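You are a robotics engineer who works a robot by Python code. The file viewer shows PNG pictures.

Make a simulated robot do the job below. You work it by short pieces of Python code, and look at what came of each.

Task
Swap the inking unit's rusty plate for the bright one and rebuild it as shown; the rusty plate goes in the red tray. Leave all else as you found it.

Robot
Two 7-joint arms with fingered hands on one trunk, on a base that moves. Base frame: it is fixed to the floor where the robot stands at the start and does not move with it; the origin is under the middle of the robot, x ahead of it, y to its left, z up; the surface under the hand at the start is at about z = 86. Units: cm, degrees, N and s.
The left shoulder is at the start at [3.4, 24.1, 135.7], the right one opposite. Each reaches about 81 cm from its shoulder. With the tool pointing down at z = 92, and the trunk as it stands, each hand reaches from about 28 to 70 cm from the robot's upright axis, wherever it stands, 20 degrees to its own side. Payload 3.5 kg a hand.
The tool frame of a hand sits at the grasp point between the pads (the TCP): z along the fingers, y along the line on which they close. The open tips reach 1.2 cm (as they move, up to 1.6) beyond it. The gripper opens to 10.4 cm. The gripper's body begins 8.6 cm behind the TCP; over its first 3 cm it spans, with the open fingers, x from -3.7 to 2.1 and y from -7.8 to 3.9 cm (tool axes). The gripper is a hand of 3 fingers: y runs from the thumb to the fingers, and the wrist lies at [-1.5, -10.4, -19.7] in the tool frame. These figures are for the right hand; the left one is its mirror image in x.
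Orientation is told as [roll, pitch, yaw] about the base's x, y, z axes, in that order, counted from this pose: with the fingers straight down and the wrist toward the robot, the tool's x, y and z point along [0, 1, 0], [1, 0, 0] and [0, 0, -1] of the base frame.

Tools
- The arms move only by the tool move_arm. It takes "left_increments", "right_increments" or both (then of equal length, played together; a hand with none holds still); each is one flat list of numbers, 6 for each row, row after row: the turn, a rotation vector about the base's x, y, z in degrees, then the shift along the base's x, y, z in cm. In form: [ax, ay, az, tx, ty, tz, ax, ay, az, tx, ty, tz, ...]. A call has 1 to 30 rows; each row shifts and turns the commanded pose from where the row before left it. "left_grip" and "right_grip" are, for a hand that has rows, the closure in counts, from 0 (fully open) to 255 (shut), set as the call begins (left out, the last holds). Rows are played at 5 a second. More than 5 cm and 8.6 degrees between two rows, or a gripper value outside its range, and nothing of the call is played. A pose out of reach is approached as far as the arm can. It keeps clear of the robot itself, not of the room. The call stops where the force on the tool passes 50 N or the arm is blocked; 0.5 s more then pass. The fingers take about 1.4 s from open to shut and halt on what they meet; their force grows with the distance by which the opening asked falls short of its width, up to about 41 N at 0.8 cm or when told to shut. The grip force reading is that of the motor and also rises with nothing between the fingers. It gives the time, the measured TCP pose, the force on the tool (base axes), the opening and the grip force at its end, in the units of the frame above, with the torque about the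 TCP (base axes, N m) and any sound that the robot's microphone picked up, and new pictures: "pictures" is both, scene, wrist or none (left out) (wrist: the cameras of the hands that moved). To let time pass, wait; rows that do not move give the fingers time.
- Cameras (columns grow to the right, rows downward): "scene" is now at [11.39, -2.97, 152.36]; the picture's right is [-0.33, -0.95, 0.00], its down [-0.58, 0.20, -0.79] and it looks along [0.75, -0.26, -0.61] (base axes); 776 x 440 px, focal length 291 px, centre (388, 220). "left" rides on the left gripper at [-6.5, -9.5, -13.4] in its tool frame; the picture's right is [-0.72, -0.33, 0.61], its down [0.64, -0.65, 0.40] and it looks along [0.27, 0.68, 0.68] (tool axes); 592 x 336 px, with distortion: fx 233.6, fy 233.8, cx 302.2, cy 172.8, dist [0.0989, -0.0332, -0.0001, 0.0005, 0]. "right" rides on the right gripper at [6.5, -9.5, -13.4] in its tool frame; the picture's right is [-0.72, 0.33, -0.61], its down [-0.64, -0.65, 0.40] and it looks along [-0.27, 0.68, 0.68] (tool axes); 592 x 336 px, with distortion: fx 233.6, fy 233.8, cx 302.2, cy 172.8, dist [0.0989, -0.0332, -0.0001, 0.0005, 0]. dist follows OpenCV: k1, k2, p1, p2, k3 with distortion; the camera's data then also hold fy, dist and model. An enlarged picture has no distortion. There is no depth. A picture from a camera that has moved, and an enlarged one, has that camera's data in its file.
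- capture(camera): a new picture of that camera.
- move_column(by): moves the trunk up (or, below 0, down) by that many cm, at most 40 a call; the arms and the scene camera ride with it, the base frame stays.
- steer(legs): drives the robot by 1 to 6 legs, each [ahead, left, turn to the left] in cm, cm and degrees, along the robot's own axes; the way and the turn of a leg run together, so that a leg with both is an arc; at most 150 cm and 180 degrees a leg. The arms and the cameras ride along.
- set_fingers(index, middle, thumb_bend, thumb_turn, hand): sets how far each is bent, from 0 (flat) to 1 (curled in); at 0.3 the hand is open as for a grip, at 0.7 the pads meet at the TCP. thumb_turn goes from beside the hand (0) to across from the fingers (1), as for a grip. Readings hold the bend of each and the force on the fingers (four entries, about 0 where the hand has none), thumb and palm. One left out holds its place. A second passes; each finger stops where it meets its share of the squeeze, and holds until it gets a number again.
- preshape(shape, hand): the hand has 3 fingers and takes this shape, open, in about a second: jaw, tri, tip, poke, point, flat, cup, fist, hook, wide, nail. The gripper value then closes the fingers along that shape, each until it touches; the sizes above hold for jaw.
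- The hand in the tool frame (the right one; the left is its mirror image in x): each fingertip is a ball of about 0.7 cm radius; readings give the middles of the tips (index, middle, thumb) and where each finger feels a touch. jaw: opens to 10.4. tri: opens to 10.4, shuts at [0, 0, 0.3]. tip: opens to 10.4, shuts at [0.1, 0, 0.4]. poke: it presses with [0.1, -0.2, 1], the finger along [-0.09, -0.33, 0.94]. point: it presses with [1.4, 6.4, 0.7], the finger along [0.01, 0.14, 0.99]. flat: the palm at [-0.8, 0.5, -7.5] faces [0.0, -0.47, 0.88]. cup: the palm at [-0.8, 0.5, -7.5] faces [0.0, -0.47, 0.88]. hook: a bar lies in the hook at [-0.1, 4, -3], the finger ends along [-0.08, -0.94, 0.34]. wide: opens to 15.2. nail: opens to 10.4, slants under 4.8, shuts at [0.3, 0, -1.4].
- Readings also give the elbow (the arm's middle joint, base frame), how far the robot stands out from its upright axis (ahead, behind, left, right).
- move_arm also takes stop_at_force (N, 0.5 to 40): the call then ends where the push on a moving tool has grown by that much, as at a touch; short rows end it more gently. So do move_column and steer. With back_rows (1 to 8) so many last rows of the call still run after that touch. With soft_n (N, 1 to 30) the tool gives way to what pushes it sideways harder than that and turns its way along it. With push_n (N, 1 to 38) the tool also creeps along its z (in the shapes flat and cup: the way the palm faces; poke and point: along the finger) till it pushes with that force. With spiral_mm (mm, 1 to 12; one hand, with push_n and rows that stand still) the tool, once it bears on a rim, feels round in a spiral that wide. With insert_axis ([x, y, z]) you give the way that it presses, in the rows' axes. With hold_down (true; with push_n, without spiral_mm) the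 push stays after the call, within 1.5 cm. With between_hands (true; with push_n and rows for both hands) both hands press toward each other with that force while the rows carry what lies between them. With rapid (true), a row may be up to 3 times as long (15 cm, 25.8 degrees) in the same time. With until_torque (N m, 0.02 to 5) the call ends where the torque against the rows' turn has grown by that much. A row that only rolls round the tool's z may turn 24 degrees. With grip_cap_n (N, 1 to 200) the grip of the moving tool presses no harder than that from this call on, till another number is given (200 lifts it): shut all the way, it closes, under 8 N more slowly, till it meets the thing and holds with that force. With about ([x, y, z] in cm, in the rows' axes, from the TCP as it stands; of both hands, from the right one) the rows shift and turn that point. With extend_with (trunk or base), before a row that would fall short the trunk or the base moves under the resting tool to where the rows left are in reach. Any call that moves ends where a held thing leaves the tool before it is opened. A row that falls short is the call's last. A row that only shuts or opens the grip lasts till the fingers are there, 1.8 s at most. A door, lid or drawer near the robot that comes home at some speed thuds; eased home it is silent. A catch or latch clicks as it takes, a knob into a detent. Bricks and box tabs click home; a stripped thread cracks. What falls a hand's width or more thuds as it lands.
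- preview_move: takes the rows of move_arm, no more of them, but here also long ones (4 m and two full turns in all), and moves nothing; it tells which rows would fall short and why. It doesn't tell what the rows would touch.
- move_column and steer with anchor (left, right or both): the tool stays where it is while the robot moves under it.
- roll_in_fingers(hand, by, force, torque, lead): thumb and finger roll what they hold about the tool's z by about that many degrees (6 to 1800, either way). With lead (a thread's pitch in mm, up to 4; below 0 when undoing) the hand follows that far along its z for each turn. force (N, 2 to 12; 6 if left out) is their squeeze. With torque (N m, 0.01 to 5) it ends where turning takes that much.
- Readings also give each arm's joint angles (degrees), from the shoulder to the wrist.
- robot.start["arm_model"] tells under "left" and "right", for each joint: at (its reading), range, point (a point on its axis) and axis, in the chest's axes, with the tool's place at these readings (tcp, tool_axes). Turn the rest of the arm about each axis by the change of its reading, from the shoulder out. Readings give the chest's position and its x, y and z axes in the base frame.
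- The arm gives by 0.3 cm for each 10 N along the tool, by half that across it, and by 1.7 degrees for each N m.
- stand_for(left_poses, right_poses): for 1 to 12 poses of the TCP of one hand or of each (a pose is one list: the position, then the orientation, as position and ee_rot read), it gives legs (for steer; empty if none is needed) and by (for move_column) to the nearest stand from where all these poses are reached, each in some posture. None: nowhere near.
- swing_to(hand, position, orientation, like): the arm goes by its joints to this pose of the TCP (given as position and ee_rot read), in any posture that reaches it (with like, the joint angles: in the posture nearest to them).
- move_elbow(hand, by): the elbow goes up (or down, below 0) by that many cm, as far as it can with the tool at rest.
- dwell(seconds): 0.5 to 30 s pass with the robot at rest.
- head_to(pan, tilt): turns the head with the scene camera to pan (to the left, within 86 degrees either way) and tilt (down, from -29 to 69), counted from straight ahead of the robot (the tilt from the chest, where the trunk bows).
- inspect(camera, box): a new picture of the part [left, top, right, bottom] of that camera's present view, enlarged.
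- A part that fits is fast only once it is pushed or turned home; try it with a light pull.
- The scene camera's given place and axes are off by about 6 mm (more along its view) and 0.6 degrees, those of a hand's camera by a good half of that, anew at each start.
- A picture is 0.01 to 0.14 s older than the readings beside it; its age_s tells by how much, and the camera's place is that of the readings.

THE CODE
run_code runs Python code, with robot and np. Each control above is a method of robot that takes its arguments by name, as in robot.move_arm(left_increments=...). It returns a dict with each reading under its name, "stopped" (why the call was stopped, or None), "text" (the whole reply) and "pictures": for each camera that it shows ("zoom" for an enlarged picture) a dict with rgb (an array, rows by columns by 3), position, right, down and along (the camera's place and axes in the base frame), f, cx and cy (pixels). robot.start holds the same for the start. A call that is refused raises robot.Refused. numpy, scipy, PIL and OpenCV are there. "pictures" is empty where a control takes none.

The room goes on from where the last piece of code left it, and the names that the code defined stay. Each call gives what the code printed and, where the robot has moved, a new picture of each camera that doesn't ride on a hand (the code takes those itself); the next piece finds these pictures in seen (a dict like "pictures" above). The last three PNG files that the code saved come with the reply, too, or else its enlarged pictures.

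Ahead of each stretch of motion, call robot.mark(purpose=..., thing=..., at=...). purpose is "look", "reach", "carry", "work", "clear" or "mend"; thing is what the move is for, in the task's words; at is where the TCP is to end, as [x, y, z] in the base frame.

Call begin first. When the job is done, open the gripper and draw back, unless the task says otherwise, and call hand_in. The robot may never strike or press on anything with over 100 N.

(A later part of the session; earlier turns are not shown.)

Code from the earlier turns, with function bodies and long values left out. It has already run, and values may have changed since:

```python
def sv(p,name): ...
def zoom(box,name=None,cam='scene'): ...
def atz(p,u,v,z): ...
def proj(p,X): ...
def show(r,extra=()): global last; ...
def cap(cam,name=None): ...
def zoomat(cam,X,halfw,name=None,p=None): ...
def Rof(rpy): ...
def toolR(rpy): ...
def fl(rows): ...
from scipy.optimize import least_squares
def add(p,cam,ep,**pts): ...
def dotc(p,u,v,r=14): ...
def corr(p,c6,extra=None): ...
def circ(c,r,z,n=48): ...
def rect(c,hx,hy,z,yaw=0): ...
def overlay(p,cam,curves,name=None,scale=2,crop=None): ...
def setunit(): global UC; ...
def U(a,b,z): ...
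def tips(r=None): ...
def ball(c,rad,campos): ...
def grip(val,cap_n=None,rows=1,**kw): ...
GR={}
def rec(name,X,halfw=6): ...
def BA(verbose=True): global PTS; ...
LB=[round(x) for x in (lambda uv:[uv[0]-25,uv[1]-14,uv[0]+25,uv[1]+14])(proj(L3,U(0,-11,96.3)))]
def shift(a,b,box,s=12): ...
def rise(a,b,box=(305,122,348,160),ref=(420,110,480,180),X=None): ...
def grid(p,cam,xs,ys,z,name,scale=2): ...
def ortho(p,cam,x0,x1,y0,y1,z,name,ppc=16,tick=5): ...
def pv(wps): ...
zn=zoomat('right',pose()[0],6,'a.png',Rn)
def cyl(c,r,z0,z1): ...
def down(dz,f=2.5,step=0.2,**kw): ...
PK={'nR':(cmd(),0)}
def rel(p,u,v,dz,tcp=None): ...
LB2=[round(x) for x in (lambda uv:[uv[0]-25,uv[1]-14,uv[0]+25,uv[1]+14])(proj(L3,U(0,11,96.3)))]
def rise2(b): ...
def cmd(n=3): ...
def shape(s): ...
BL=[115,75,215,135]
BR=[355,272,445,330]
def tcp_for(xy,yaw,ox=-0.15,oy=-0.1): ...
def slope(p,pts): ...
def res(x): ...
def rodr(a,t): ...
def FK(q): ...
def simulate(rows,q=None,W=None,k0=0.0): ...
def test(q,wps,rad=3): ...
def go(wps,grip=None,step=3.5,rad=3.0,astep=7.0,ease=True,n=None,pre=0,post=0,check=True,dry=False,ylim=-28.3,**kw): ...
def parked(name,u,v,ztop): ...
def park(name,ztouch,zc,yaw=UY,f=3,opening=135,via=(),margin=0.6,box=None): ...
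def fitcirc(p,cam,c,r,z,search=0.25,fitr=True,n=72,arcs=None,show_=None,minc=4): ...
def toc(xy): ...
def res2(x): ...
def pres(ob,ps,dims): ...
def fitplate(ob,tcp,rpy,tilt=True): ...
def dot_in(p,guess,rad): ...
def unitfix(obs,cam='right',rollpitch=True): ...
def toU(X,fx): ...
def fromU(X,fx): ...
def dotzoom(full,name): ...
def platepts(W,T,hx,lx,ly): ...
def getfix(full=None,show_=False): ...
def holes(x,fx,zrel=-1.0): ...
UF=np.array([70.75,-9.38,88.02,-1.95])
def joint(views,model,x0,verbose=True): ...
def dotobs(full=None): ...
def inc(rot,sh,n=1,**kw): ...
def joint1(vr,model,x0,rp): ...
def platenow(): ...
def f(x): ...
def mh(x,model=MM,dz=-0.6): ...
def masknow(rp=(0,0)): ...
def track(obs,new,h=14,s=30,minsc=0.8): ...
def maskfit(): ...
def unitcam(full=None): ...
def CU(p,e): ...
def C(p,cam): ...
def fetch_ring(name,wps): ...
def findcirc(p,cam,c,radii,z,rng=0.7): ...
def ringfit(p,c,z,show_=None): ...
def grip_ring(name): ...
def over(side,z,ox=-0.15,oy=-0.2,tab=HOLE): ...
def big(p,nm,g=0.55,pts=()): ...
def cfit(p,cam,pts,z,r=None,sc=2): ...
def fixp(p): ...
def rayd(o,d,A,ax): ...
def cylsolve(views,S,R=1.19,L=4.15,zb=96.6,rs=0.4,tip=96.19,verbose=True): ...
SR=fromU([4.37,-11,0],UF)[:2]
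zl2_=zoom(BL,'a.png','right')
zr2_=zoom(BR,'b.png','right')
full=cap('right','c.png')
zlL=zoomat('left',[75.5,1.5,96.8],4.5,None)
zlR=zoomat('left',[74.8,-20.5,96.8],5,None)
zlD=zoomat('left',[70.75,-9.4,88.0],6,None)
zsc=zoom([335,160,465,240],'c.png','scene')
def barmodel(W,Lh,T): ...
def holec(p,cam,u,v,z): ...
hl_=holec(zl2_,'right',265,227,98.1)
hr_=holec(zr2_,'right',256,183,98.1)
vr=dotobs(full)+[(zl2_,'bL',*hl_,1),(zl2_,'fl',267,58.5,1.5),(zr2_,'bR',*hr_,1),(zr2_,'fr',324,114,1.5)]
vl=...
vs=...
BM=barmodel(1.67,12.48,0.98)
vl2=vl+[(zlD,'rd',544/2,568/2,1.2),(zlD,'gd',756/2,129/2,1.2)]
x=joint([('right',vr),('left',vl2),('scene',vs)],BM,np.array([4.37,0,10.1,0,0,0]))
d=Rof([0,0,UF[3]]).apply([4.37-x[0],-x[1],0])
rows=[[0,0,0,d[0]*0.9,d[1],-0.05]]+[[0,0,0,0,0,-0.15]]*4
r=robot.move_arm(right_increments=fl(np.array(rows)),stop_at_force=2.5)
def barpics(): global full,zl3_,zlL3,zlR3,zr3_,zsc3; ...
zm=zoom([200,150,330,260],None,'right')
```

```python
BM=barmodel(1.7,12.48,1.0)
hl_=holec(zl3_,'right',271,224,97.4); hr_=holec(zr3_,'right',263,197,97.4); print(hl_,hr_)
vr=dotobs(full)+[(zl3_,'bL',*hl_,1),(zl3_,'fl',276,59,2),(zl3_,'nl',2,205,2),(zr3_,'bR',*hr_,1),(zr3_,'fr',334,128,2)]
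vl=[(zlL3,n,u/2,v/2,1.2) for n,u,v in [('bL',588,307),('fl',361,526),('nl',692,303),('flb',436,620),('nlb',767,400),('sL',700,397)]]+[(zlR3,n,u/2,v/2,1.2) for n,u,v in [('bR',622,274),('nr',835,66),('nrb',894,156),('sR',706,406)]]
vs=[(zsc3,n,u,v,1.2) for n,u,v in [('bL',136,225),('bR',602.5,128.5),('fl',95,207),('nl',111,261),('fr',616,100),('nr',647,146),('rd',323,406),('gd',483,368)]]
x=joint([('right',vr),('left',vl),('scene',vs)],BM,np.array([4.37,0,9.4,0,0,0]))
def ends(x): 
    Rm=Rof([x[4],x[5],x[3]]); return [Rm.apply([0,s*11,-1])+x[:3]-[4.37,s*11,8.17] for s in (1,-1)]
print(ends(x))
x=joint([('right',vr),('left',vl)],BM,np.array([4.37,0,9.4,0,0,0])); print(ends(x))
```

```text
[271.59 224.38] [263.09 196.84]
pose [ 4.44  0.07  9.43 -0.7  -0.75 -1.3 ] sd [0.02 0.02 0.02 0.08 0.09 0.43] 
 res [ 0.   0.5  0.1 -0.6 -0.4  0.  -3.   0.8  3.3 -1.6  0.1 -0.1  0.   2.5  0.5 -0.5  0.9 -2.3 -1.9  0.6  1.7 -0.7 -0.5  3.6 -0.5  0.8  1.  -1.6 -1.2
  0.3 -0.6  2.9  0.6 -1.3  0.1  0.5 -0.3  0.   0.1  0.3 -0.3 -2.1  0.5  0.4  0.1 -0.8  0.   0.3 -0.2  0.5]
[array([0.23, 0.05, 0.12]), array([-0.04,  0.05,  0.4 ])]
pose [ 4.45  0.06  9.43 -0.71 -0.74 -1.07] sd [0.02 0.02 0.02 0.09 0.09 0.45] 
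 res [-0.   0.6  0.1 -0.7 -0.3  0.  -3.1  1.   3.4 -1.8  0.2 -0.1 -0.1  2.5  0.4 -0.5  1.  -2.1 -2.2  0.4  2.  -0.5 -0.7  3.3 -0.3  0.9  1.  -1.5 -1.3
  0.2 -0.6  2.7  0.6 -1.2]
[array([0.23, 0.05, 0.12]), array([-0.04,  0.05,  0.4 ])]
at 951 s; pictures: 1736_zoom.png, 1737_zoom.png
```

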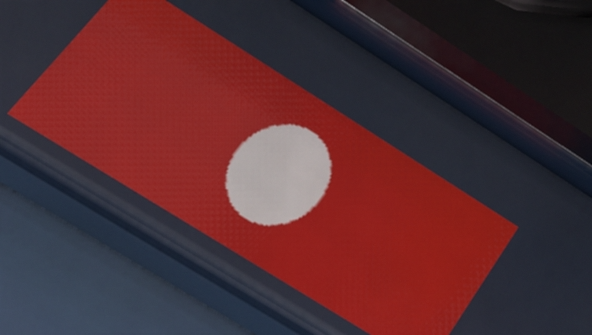

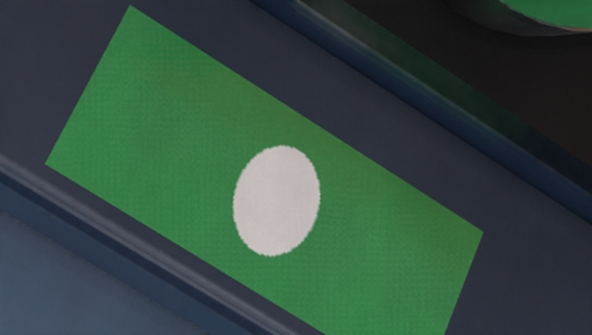

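```python
inc([0,0,0.7],[-0.09,-0.05,0.0],n=2); print(cmd())
def barpics():
    global zl4_,zr4_,full,zlL4,zlR4,zsc4
    zl4_=zoom(BL,None,'right'); zr4_=zoom(BR,None,'right'); full=cap('right')
    zlL4=zoomat('left',[75.5,1.5,96.8],4.5,None); zlR4=zoomat('left',[74.8,-20.5,96.8],5,None); zsc4=zoom([335,160,465,240],None,'scene')
def barsolve():
    M={id(zl3_):zl4_,id(zr3_):zr4_,id(zlL3):zlL4,id(zlR3):zlR4,id(zsc3):zsc4}
    def tr(obs):
        out=[]
        for o in obs:
            if id(o[0]) not in M: continue
            n=M[id(o[0])]
            if o[1] in ('sL','sR'):
                # the stud's tip is hidden: follow the foot of its shank instead
                u0,v0=(430,300) if o[1]=='sL' else (418,297)
                t=track([(o[0],o[1],u0,v0,o[4])],n,h=26,s=12,minsc=0.6)
                if t: out.append((n,o[1],o[2]+t[0][2]-u0,o[3]+t[0][3]-v0,o[4]))
            else: out+=track([o],n,h=(36 if o[1] in('bL','bR') and o[0] is not zsc3 else 12),s=(70 if o[0] in (zlL3,zlR3) and False else 30),minsc=0.75) if not(o[1]=='nl' and o[0] is zl3_) else []
        return out
    return tr
barpics(); big(zlL4,'a.png',0.8); big(zlR4,'b.png',0.8); sv(zsc4,'c.png')
```

```text
t: 951.2 | stopped: None | position: [75.31, -9.43, 97.34] | ee_rot: [-0.1, -0.3, -0.9] | contact_force: [0.3, 0.0, -2.2] | moment: [-0.02, 0.01, 0.02] | opening: 3.14 | grip_force: 14.1 | finger forces: [8.6, 5.2, 0.1, 0.0, 13.7, 0.0] | fingertips: [[0.59, 2.07, 0.39], [-1.05, 2.07, 0.23], [0.13, -2.57, 0.36]] | joint angles: [71.6, 33.8, -71.5, 72.3, 45.9, -60.1, 43.4] | elbow: [40.47, -24.71, 118.25] | stands out: [70.3, 24.0, 56.6, 45.9]
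   >> right joints allow a turn about the tool's z of: [70.0, -60.0]
[75.39 -9.48 97.41]
at 951 s; pictures: scene, a.png, b.png, c.png
```

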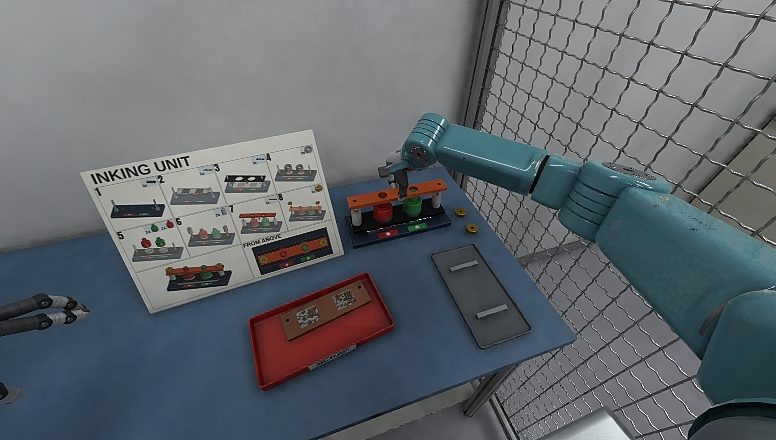

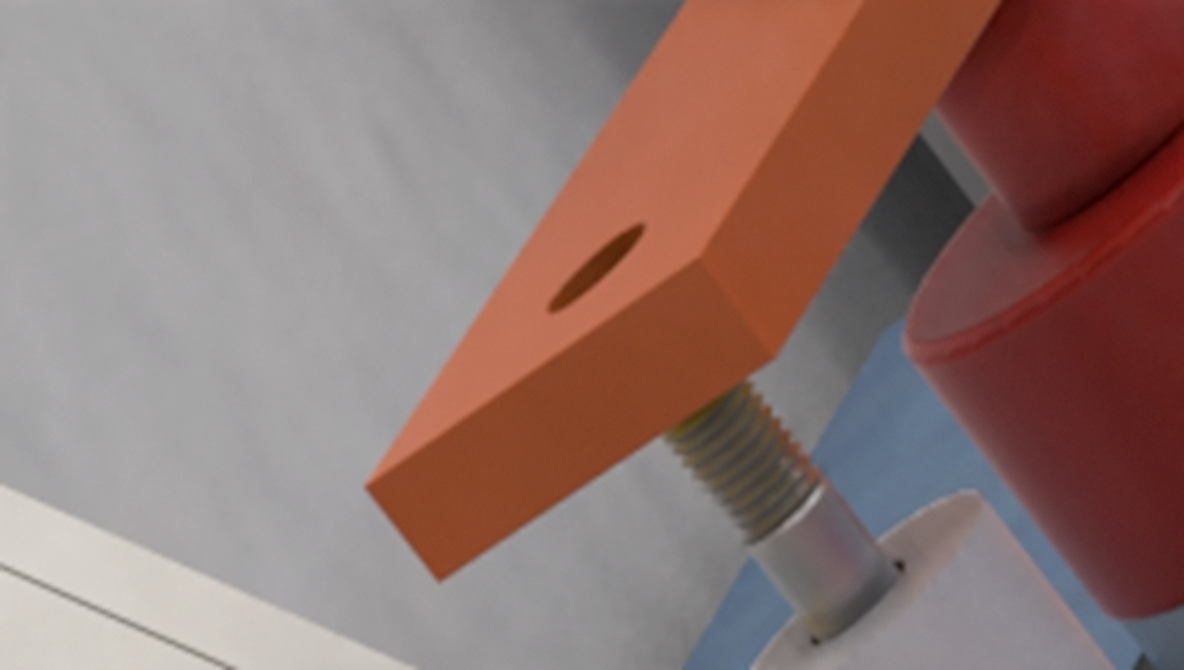

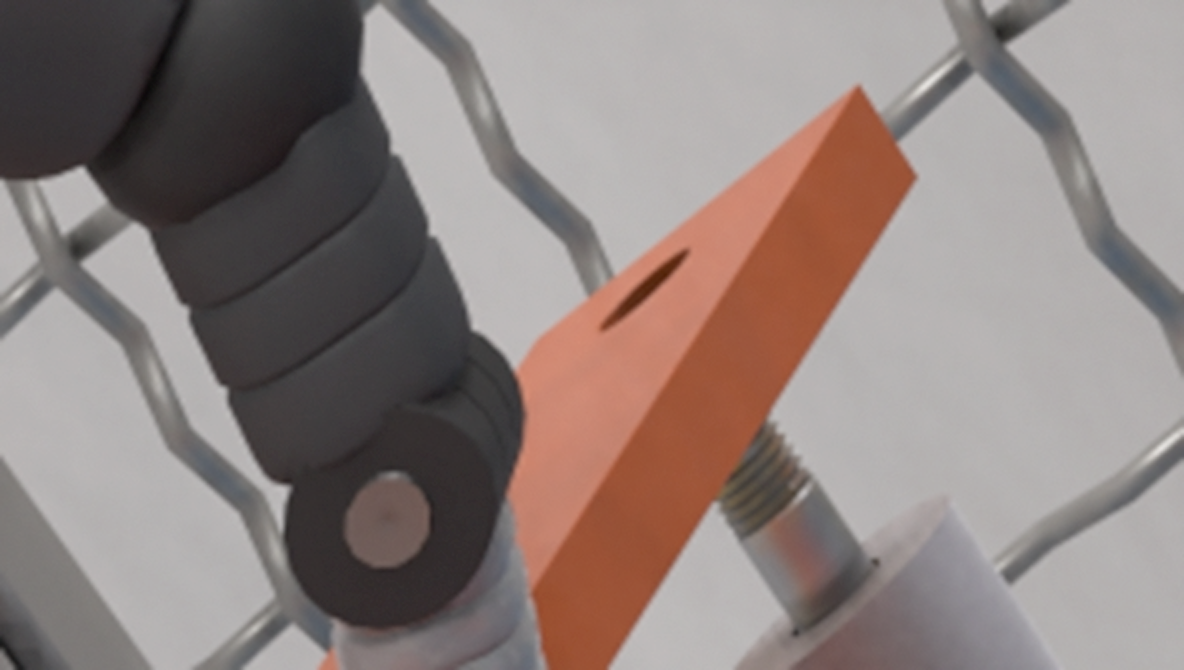

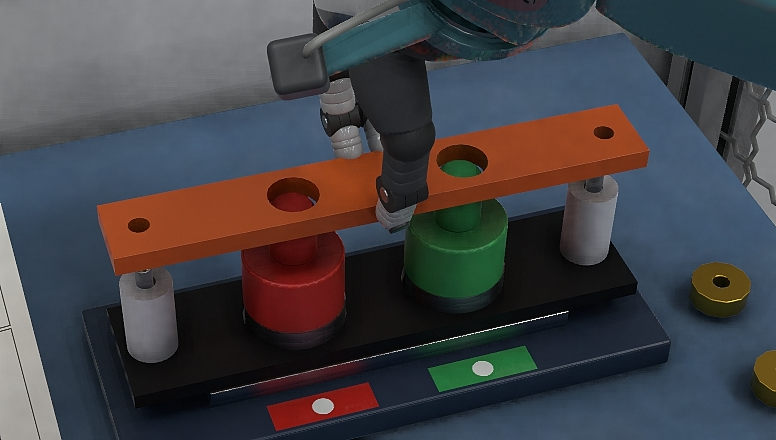

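```python
d1=shift(zl3_,zl4_,(205,175,335,275),30); d2=shift(zr3_,zr4_,(232,150,295,245),30); print(d1,d2)
hl_=holec(zl4_,'right',271.6+d1[0][0],224.4+d1[0][1],97.4); hr_=holec(zr4_,'right',263+d2[0][0],197+d2[0][1],97.4); print(hl_,hr_)
vr=dotobs(full)+[(zl4_,'bL',*hl_,1),(zr4_,'bR',*hr_,1)]
vl=[(zlL4,n,u/2,v/2,1.2) for n,u,v in [('bL',596,268),('fl',366,487),('nl',700,258),('flb',441,582),('nlb',775,357),('sL',700,397)]]+[(zlR4,n,u/2,v/2,1.2) for n,u,v in [('bR',645,290),('nr',859,85),('nrb',917,176),('sR',706,406)]]
vs=[(zsc4,n,u,v,1.2) for n,u,v in [('bL',138.5,225),('bR',603.5,132.5),('fl',97,206),('nl',114,261),('fr',617,104),('nr',649,150),('rd',323,406),('gd',483,368)]]
x=joint([('right',vr),('left',vl),('scene',vs)],BM,np.array([4.37,0,9.4,0,0,0])); print(ends(x))
sv(zl4_,'a.png'); sv(zr4_,'b.png')
```

```text
(array([  3.25, -11.89]), np.float32(0.9892001)) (array([-14.14,   0.11]), np.float32(0.9897434))
[275.15 212.64] [248.69 196.65]
pose [ 4.32 -0.01  9.39 -0.36  0.4  -0.74] sd [0.02 0.02 0.02 0.08 0.08 0.51] 
 res [ 0.2  0.2 -0.2 -0.4 -0.1 -0.   0.2  0.2  0.4 -0.3  1.5 -2.1 -2.6  0.2  2.3 -0.3 -1.1  3.  -0.3  0.5  1.1 -1.4 -1.4  0.1 -0.4  2.4  0.4 -1.   0.
  0.   0.1  0.1  0.   0.7 -0.6 -3.   0.4  1.  -0.3 -0.7  0.3  0.3  0.1  0.2]
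[array([ 0.03, -0.01,  0.3 ]), array([-0.11, -0.01,  0.15])]
at 951 s; pictures: a.png, b.png
```

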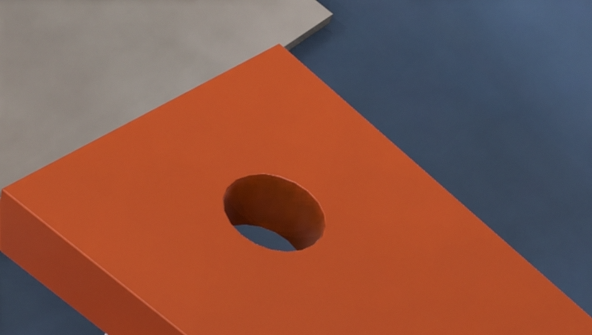

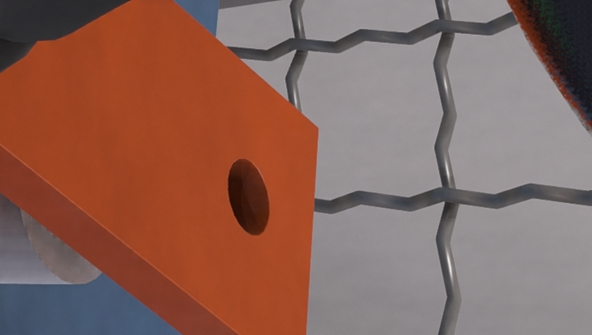

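```python
rows=[[0,0,0,0.04,0.01,-0.08]]+[[0,0,0,0,0,-0.14]]*6
r=robot.move_arm(right_increments=fl(np.array(rows)),stop_at_force=2.5); show(r); print(cmd())
a=zoom(BL,'a.png','right'); b=zoom(BR,'b.png','right'); zoom([335,160,465,240],'c.png','scene')
```

```text
t: 952.9 | stopped: None | position: [75.41, -9.52, 96.52] | ee_rot: [-0.1, -0.3, -0.9] | contact_force: [0.4, 0.1, -2.2] | moment: [0.0, 0.0, -0.01] | opening: 3.01 | grip_force: 14.6 | finger forces: [8.0, 4.9, 0.0, 0.0, 13.4, 0.0] | fingertips: [[0.64, 1.98, 0.44], [-1.05, 2.07, 0.23], [-0.01, -2.48, 0.24]] | joint angles: [71.7, 33.6, -73.3, 71.2, 46.1, -58.3, 43.9] | elbow: [40.54, -24.62, 118.38] | stands out: [70.4, 24.0, 56.6, 45.7]
   >> right joints allow a turn about the tool's z of: [70.0, -60.0]
[75.4  -9.46 96.47]
at 953 s; pictures: scene, a.png, b.png, c.png
```

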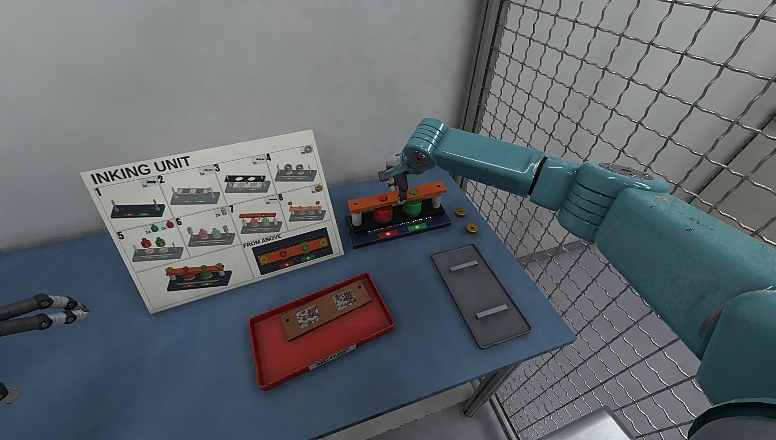

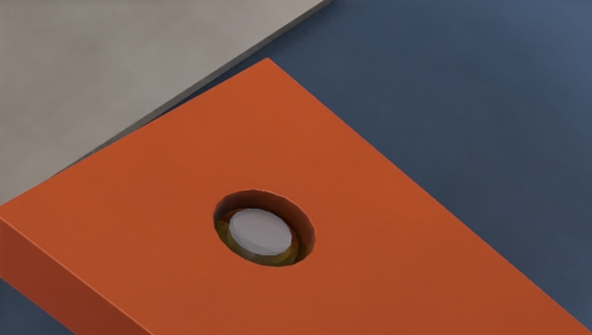

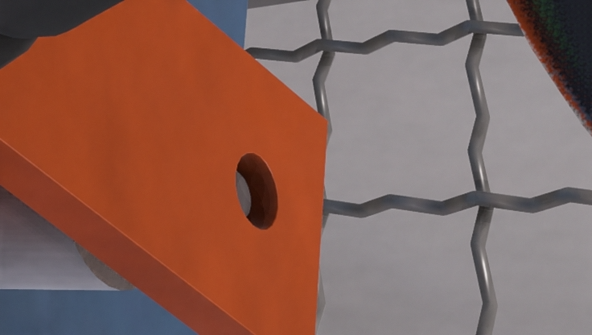

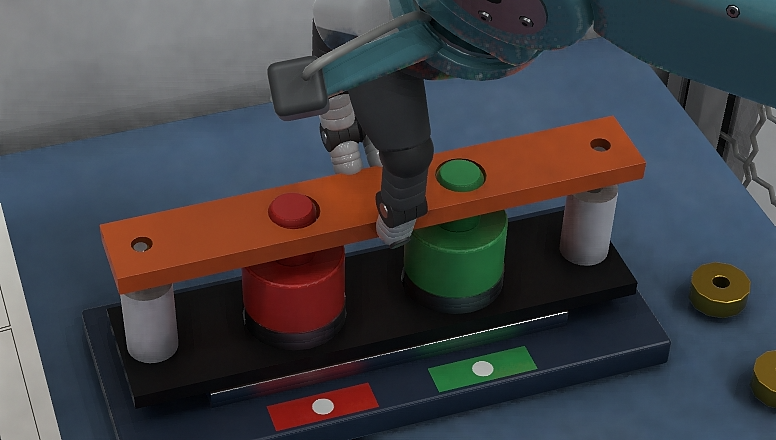

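```python
rows=[[0,0,0,0,0,-0.25]]*5+[[0,0,0,0,0,-0.12]]*3
r=robot.move_arm(right_increments=fl(np.array(rows)),stop_at_force=4); show(r); print(cmd())
a=zoom(BL,'a.png','right'); b=zoom(BR,'b.png','right'); zoom([335,160,465,240],'c.png','scene')
```

```text
t: 954.8 | stopped: None | position: [75.36, -9.4, 95.03] | ee_rot: [-0.1, -0.3, -0.9] | contact_force: [-0.6, -1.0, 2.1] | moment: [-0.02, 0.03, -0.02] | opening: 3.0 | grip_force: 14.2 | finger forces: [7.5, 5.4, 0.0, 0.0, 13.4, 0.1] | fingertips: [[0.64, 2.11, 0.41], [-1.05, 2.07, 0.23], [-0.01, -2.48, 0.24]] | joint angles: [70.3, 33.0, -73.4, 69.9, 45.0, -56.7, 44.2] | elbow: [40.46, -24.25, 117.63] | stands out: [70.3, 24.0, 56.6, 45.4]
   >> right joints allow a turn about the tool's z of: [70.0, -60.0]
[75.39 -9.46 94.85]
at 955 s; pictures: scene, a.png, b.png, c.png
```

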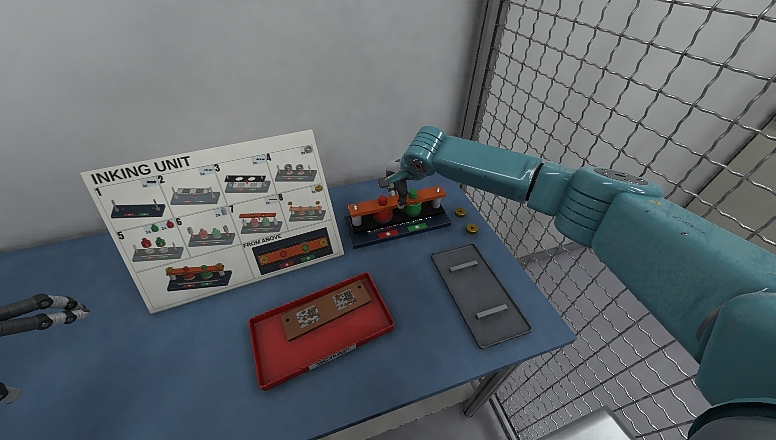

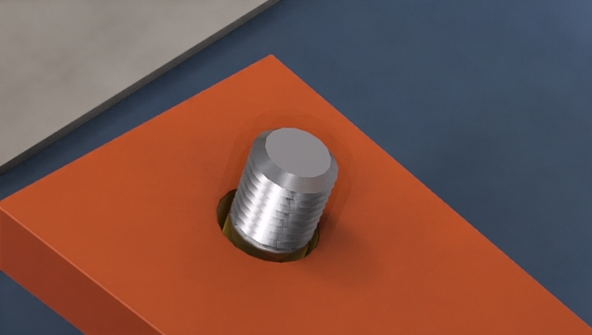

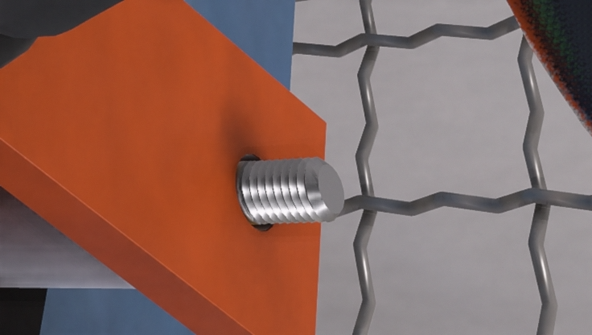

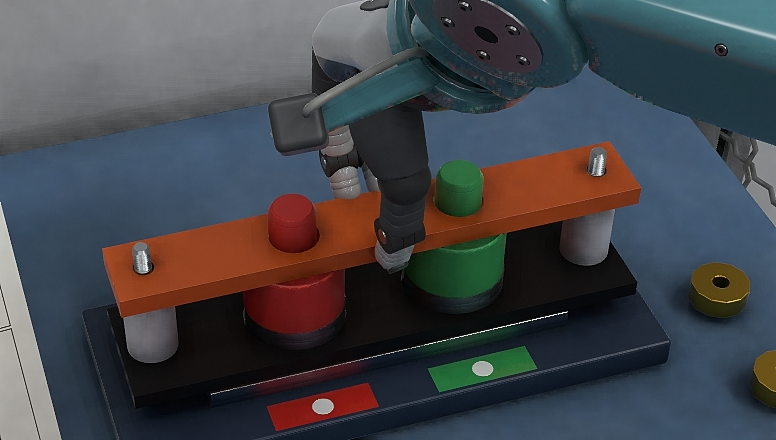

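```python
robot.mark(purpose='clear',thing='orange bar',at=[74.5,-10,101])
grip(125,rows=2)
c=cmd(); go([([c[0],c[1],100.5],-0.5)],step=2.0)
robot.mark(purpose='reach',thing='right nut',at=[72.3,-26.9,87.75])
r=robot.move_elbow(hand='right',by=-9); show(r)
for k in ('nR','nR_off','nR_park','nL_park'):
    print(k,{a:(b if not isinstance(b,dict) else 'pic') for a,b in GR[k].items()})
zoom([425,190,505,250],'a.png','scene')
print(LB,LB2)
```

```text
t: 956.4 | stopped: None | position: [75.31, -9.51, 94.83] | ee_rot: [-0.1, -0.3, -0.9] | contact_force: [-0.3, 0.4, 0.4] | moment: [0.02, 0.0, 0.0] | opening: 5.33 | grip_force: 0.1 | finger forces: [0.0, 0.0, 0.0, 0.0, 0.0, 0.0] | fingertips: [[0.63, 3.31, 0.45], [-1.14, 3.38, 0.25], [-0.04, -3.54, 0.31]] | joint angles: [70.1, 32.9, -73.5, 69.7, 45.0, -56.4, 44.2] | elbow: [40.46, -24.12, 117.67] | stands out: [71.1, 24.0, 56.6, 45.4]
   >> right joints allow a turn about the tool's z of: [70.0, -60.0]
t: 957.6 | stopped: None | position: [75.37, -9.46, 100.43] | ee_rot: [0.2, 0.0, -0.6] | contact_force: [0.3, -0.3, 0.0] | moment: [0.0, -0.01, 0.0] | opening: 5.35 | grip_force: 0.1 | finger forces: [0.0, 0.0, 0.1, 0.1, 0.0, 0.0] | fingertips: [[0.63, 3.31, 0.45], [-1.14, 3.38, 0.25], [-0.04, -3.54, 0.31]] | joint angles: [74.6, 34.7, -70.8, 73.9, 48.9, -63.5, 41.8] | elbow: [40.57, -24.96, 119.98] | stands out: [71.1, 24.0, 56.6, 46.4]
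   >> right joints allow a turn about the tool's z of: [80.0, -60.0]
t: 959.1 | stopped: None | position: [75.37, -9.44, 100.4] | ee_rot: [0.2, 0.1, -0.5] | contact_force: [0.1, -0.5, 0.2] | moment: [0.0, -0.03, 0.03] | opening: 5.35 | grip_force: 0.1 | finger forces: [0.1, 0.1, 0.0, 0.0, 0.1, 0.0] | fingertips: [[0.63, 3.31, 0.45], [-1.14, 3.38, 0.25], [-0.04, -3.54, 0.31]] | joint angles: [55.4, 20.4, -29.7, 74.0, 24.9, -78.1, 21.5] | elbow: [39.68, -19.81, 111.54] | stands out: [71.1, 24.0, 56.6, 40.5]
nR {'pose': (array([ 74.83, -20.3 ,  96.35]), array([ 0. ,  0.1, -1.5])), 'r': 'pic', 'z': 'pic'}
nR_off {'pose': (array([ 75.06, -20.44,  97.61]), array([-0.1,  0.2, 26.1])), 'r': 'pic', 'z': 'pic'}
nR_park {'z': 'pic', 'cmd': array([ 72.46, -27.24,  87.84]), 'pose': (array([ 72.44, -27.32,  87.83]), array([0.1, 0. , 0.2]))}
nL_park {'z': 'pic', 'cmd': array([ 65.87, -26.98,  87.66]), 'pose': (array([ 65.94, -26.98,  87.73]), array([0. , 0.2, 0.3]))}
[357, 7, 407, 35] [330, 52, 380, 80]
at 959 s; pictures: scene, a.png
```

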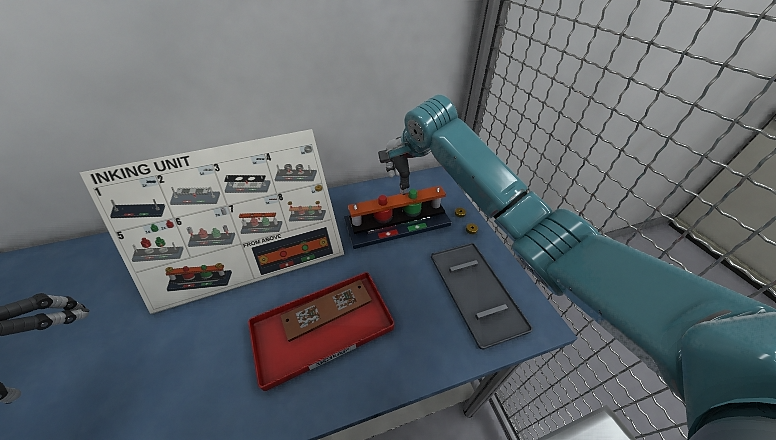

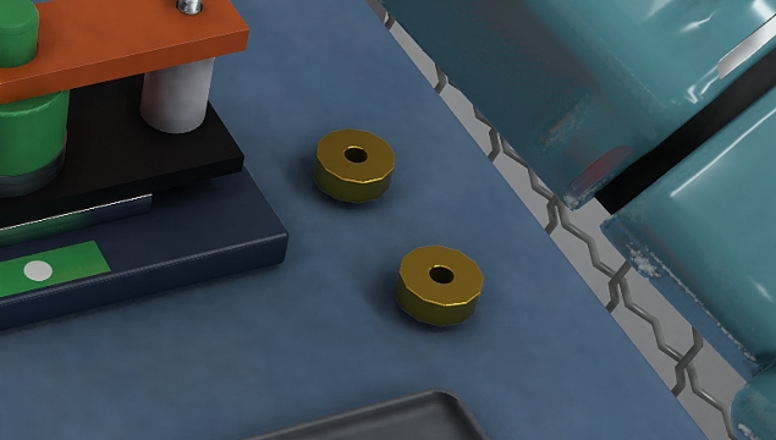

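```python
shape('tip')
W=[([72.35,-27.1,100.4],0),([72.35,-27.1,90.3],0)]
go(W,grip=160,rad=3.0,step=3.0,post=1); print(cmd())
zn=fixp(zoomat('right',PK['nR'],5,None)); big(zn,'a.png',0.7); big(GR['nR_park']['z'],'b.png',0.7); big(GR['nR_off']['r'],'c.png',0.7)
```

```text
t: 960.0 | stopped: None | position: [75.38, -9.43, 100.43] | ee_rot: [0.1, 0.0, -0.5] | contact_force: [-0.5, -0.6, -0.8] | moment: [0.0, 0.03, 0.0] | opening: 9.71 | grip_force: 0.0 | finger forces: [0.0, 0.0, 0.2, 0.1, 0.0, 0.0] | fingertips: [[0.01, 5.85, 0.19], [-0.89, -0.43, -4.3], [0.1, -5.86, 0.17]] | joint angles: [55.5, 20.4, -29.9, 74.0, 24.9, -78.0, 21.7] | elbow: [39.68, -19.81, 111.54] | stands out: [71.1, 24.0, 56.6, 40.5]
elbow ymin -27.8 zmin 109.8 wrist ymin -28.5 q end [ 44.  34. -20.  61.  40. -58.  -1.]
t: 963.2 | stopped: None | position: [72.32, -27.14, 90.41] | ee_rot: [0.1, 0.0, 0.0] | contact_force: [0.9, -0.1, 0.5] | moment: [-0.02, 0.0, 0.03] | opening: 3.99 | grip_force: 0.1 | finger forces: [0.1, 0.1, 0.0, 0.0, 0.1, 0.0] | fingertips: [[-0.01, 2.59, 0.4], [-0.87, -0.38, -4.68], [-0.01, -2.8, 0.29]] | joint angles: [43.9, 33.7, -19.4, 61.0, 39.4, -58.2, -1.8] | elbow: [33.97, -25.69, 109.77] | stands out: [66.5, 24.0, 56.6, 48.1]
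   >> right joints allow a turn about the tool's z of: [80.0, -30.0]
[ 72.4  -27.07  90.27]
Traceback (most recent call last):
  File "code180", line 4, in <module>
    zn=fixp(zoomat('right',PK['nR'],5,None)); big(zn,'a.png',0.7); big(GR['nR_park']['z'],'b.png',0.7); big(GR['nR_off']['r'],'c.png',0.7)
                                                                                                        ~~~^^^^^^^^^^^^^^^^^^^^^^^^^^^^^^^
  File "code132", line 8, in big
    im=cv2.resize(np.ascontiguousarray(p['rgb']),None,fx=2,fy=2,interpolation=cv2.INTER_CUBIC); im=(255*(im/255.)**g).astype(np.uint8)
                                       ~^^^^^^^
KeyError: 'rgb'
at 963 s; pictures: scene, a.png, b.png
```

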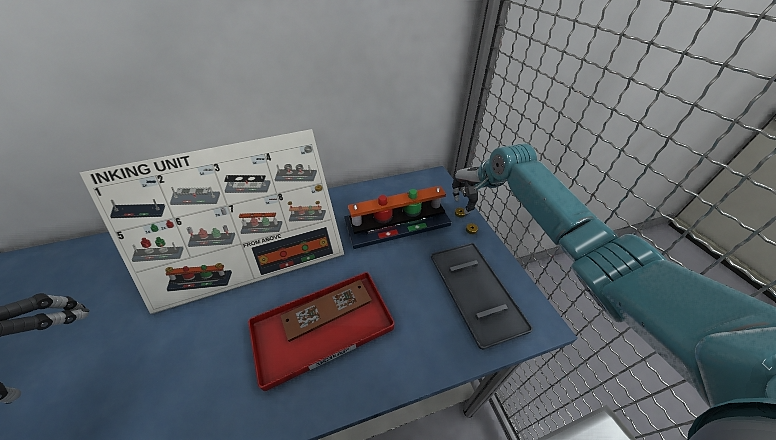

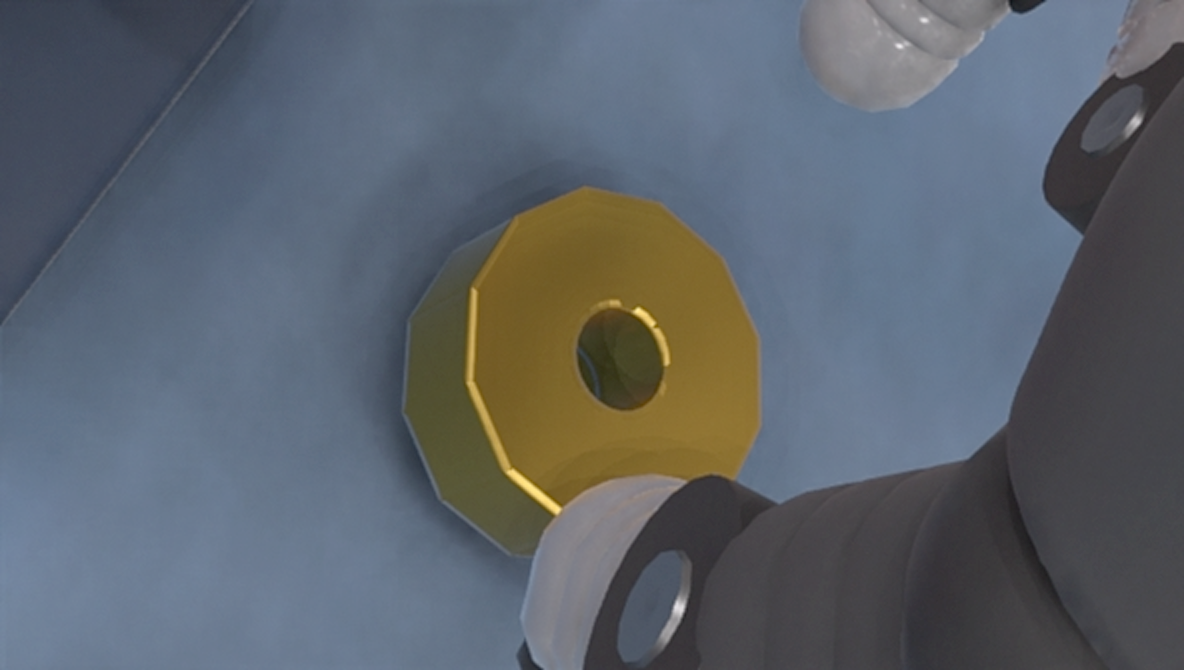

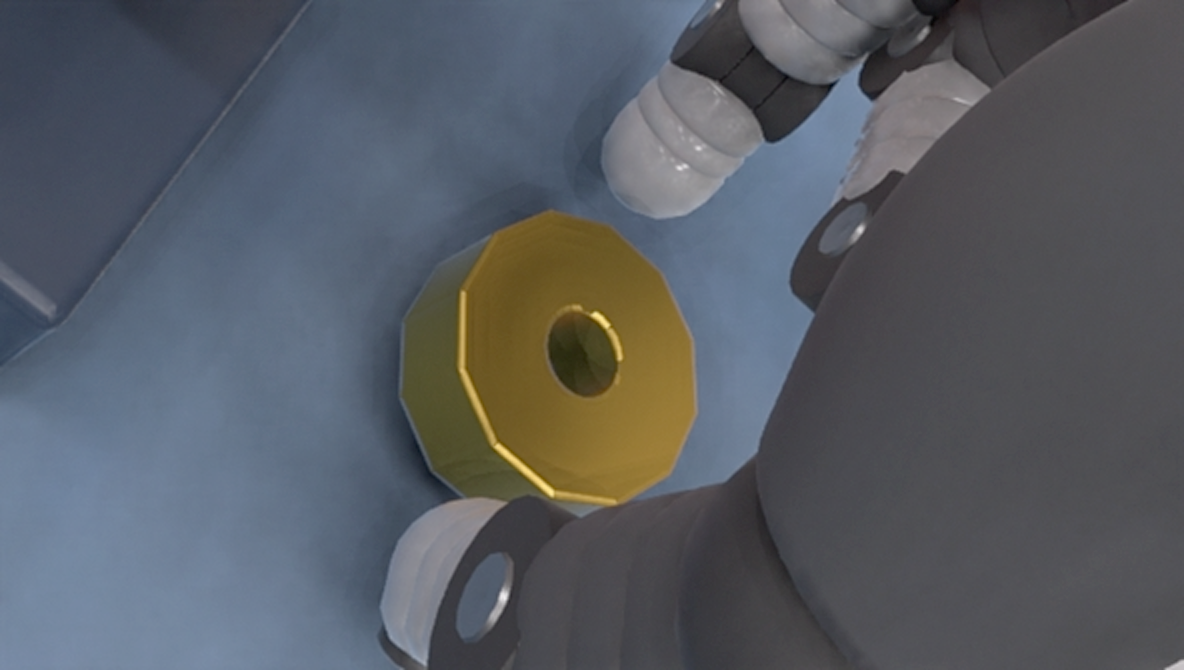

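```python
def nutfit(p,pts,z):
    q=C(p,'right'); P=np.array([atz(q,u/2,v/2,z) for u,v in pts])[:,:2]
    f=least_squares(lambda x:np.linalg.norm(P-x[:2],axis=1)-x[2],[*P.mean(0),1.4]); a=np.arctan2(P[:,1]-f.x[1],P[:,0]-f.x[0])
    ph=np.degrees(np.angle(np.exp(12j*a).mean()))/12
    return f.x,((ph+15)+15)%30-15
print(nutfit(zn,[(586,186),(661,202),(722,258),(760,341),(762,428),(512,217),(470,288),(467,383),(505,470)],87.9))
print(atz(C(zn,'right'),621/2,357/2,87.9))
q=dict(GR['nR_park']['z']); q['position']=GR['nR_park']['cmd']+toolR(GR['nR_park']['pose'][1])@[6.5,-9.5,-13.4]
print(nutfit(q,[(552,209),(608,222),(660,272),(693,342),(698,415),(492,233),(460,292),(458,368),(492,446),(552,496)],87.9))
big(GR['nR_off']['z'],'a.png',0.7); big(GR['nR']['z'],'b.png',0.7)
print(GR['nR_off']['r']['right_fingertips'],GR['nR_off']['r']['right_touch'])
```

```text
(array([ 72.1 , -26.99,   1.48]), np.float64(-3.208952682454303))
[ 72.11 -26.99  87.9 ]
(array([ 72.08, -27.06,   1.49]), np.float64(-3.0312179260384085))
[[0.04, 1.71, 0.41], [-0.82, -0.3, -5.74], [0.11, -2.1, 0.3]] [[-0.05, 1.28, 0.35], None, [0.12, -1.48, 0.3]]
at 963 s; pictures: a.png, b.png
```

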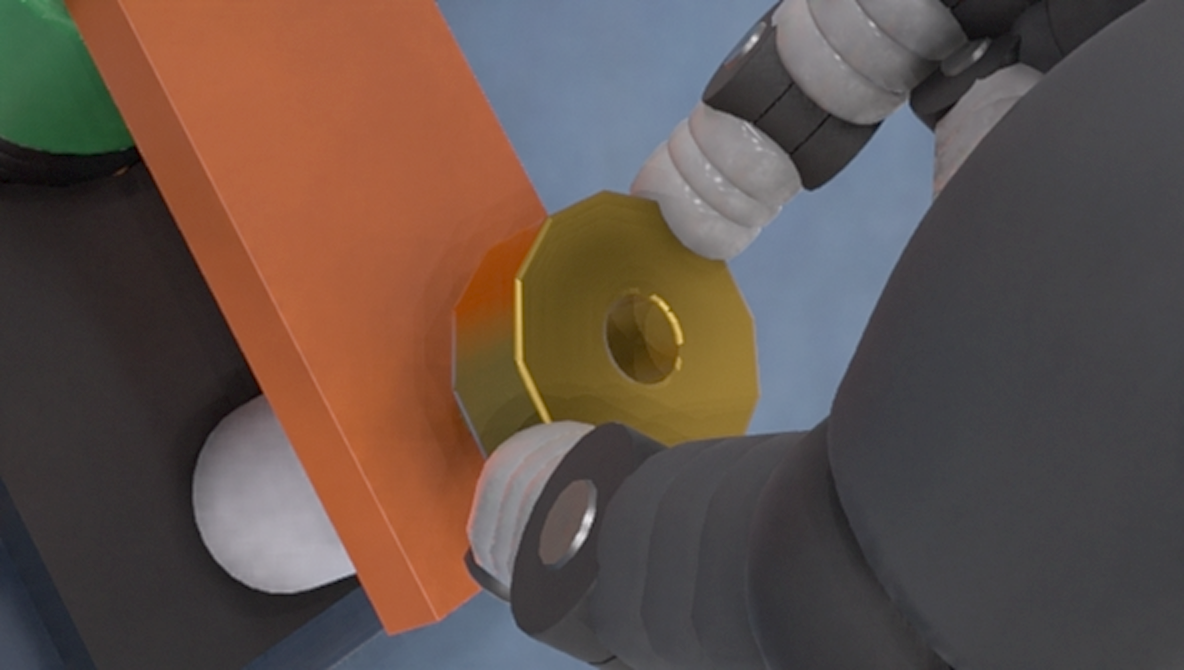

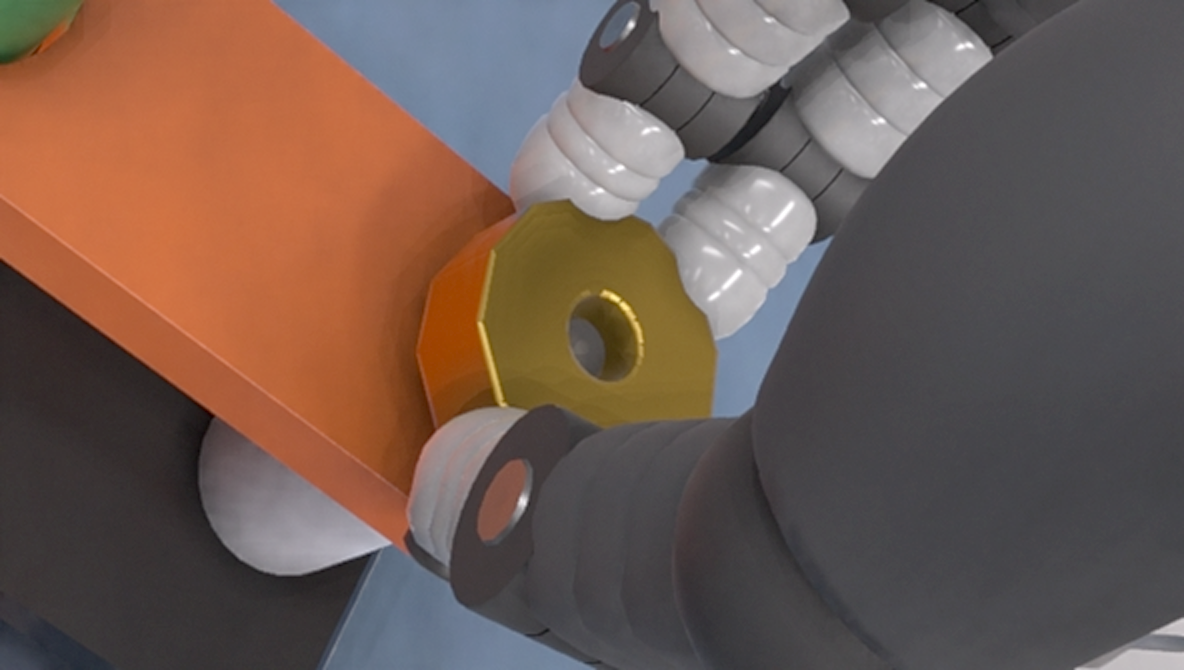

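```python
t=tcp_for([72.1,-27.02],-3,ox=0.04,oy=-0.17)
r=go([([t[0],t[1],87.7],-3)],step=0.9,stop_at_force=4); assert not r['stopped']
r=grip(255,8,rows=8); print(r['right_touch'],cmd())
NB=[245,175,345,245]
zn0=zoom(NB,None,'right'); big(zn0,'a.png',0.7)
```

```text
t: 964.7 | stopped: None | position: [72.23, -27.15, 87.54] | ee_rot: [-0.2, 0.3, -2.8] | contact_force: [0.3, 0.3, 0.8] | moment: [0.02, -0.04, -0.04] | opening: 3.99 | grip_force: 0.1 | finger forces: [0.0, 0.0, 0.0, 0.0, 0.1, 0.0] | fingertips: [[-0.01, 2.59, 0.4], [-0.87, -0.38, -4.68], [-0.01, -2.8, 0.29]] | joint angles: [42.7, 31.9, -19.8, 58.1, 36.1, -54.7, 1.0] | elbow: [34.05, -25.39, 108.9] | stands out: [66.4, 24.0, 56.6, 47.2]
   >> right joints allow a turn about the tool's z of: [80.0, -30.0]
t: 967.4 | stopped: None | position: [72.24, -27.16, 87.58] | ee_rot: [-0.2, 0.2, -2.8] | contact_force: [0.7, 0.6, 0.0] | moment: [0.0, -0.01, 0.01] | opening: 2.23 | grip_force: 7.8 | finger forces: [6.9, 0.0, 0.1, 0.1, 7.1, 0.0] | fingertips: [[-0.06, 1.78, 0.41], [-0.87, -0.31, -5.83], [-0.02, -2.04, 0.24]] | joint angles: [42.7, 31.9, -19.7, 58.1, 36.1, -54.7, 1.0] | elbow: [34.05, -25.39, 108.9] | stands out: [65.8, 24.0, 56.6, 47.3]
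   >> right joints allow a turn about the tool's z of: [80.0, -30.0]
[[-0.04, 1.48, 0.38], None, [0.12, -1.45, 0.32]] [ 72.25 -27.05  87.67]
at 967 s; pictures: scene, a.png
```

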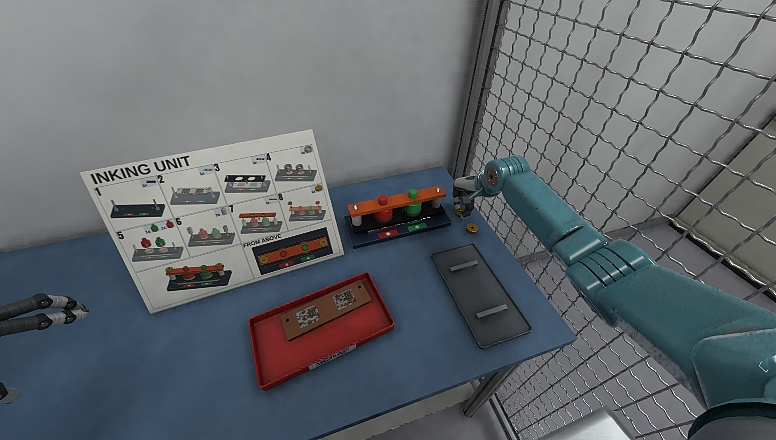

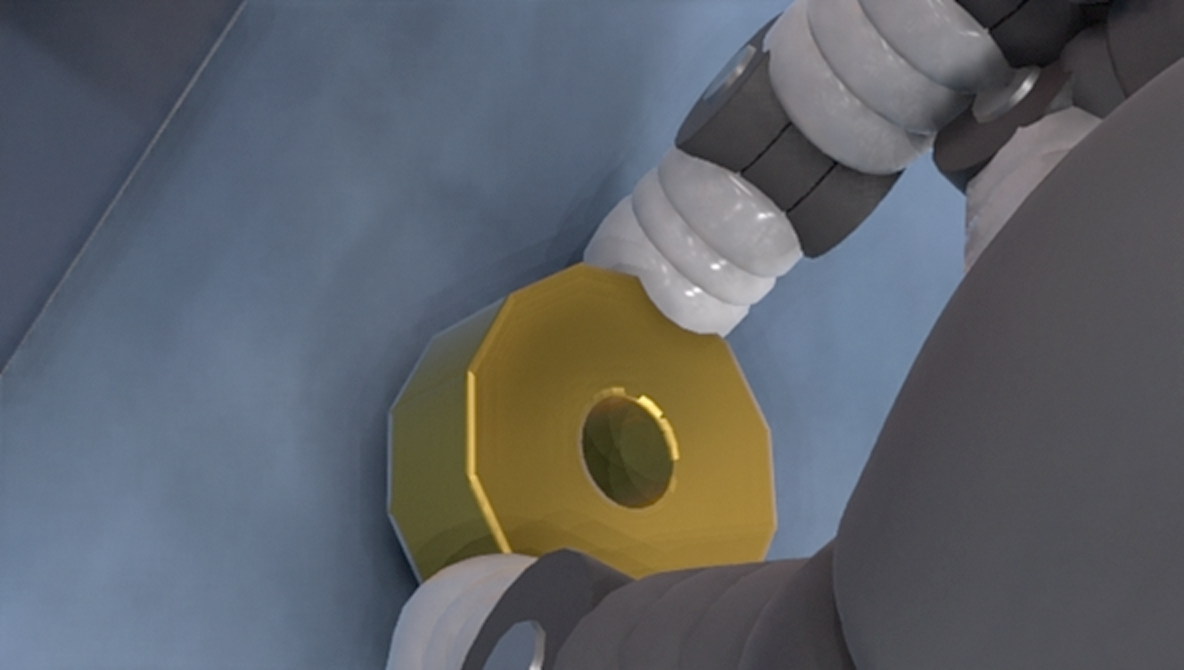

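```python
t=tcp_for(SR+[0.05,0.03],-3,ox=0.04,oy=-0.15)
robot.mark(purpose='carry',thing='right nut',at=[t[0],t[1],97.0])
c=cmd()
go([([c[0],c[1],99.5],-3),([t[0],t[1],99.5],-3),([t[0],t[1],97.85],-3)],rad=1.8,step=2.5,post=1); print(cmd())
zn1=zoom(NB,None,'right'); big(zn1,'a.png',0.7); zl5=zoom(LB,None,'left'); big(zl5,'b.png',0.7); zs5=zoom([415,168,463,200],None,'scene'); sv(zs5,'c.png')
```

```text
elbow ymin -27.5 zmin 109.2 wrist ymin -28.0 q end [ 52.  29. -23.  69.  31. -71.  12.]
t: 970.0 | stopped: None | position: [75.03, -20.61, 97.71] | ee_rot: [0.1, -0.2, -3.3] | contact_force: [0.0, -0.7, 0.3] | moment: [0.01, 0.01, 0.0] | opening: 2.22 | grip_force: 8.0 | finger forces: [7.1, 0.0, 0.0, 0.0, 7.2, 0.1] | fingertips: [[0.13, 1.79, 0.39], [-0.87, -0.31, -5.83], [-0.02, -2.04, 0.24]] | joint angles: [51.1, 29.0, -22.5, 69.3, 30.3, -70.8, 12.1] | elbow: [36.96, -23.91, 111.39] | stands out: [68.4, 24.0, 56.6, 44.8]
   >> right joints allow a turn about the tool's z of: [80.0, -50.0]
[ 74.95 -20.57  97.83]
at 970 s; pictures: scene, a.png, b.png, c.png
```

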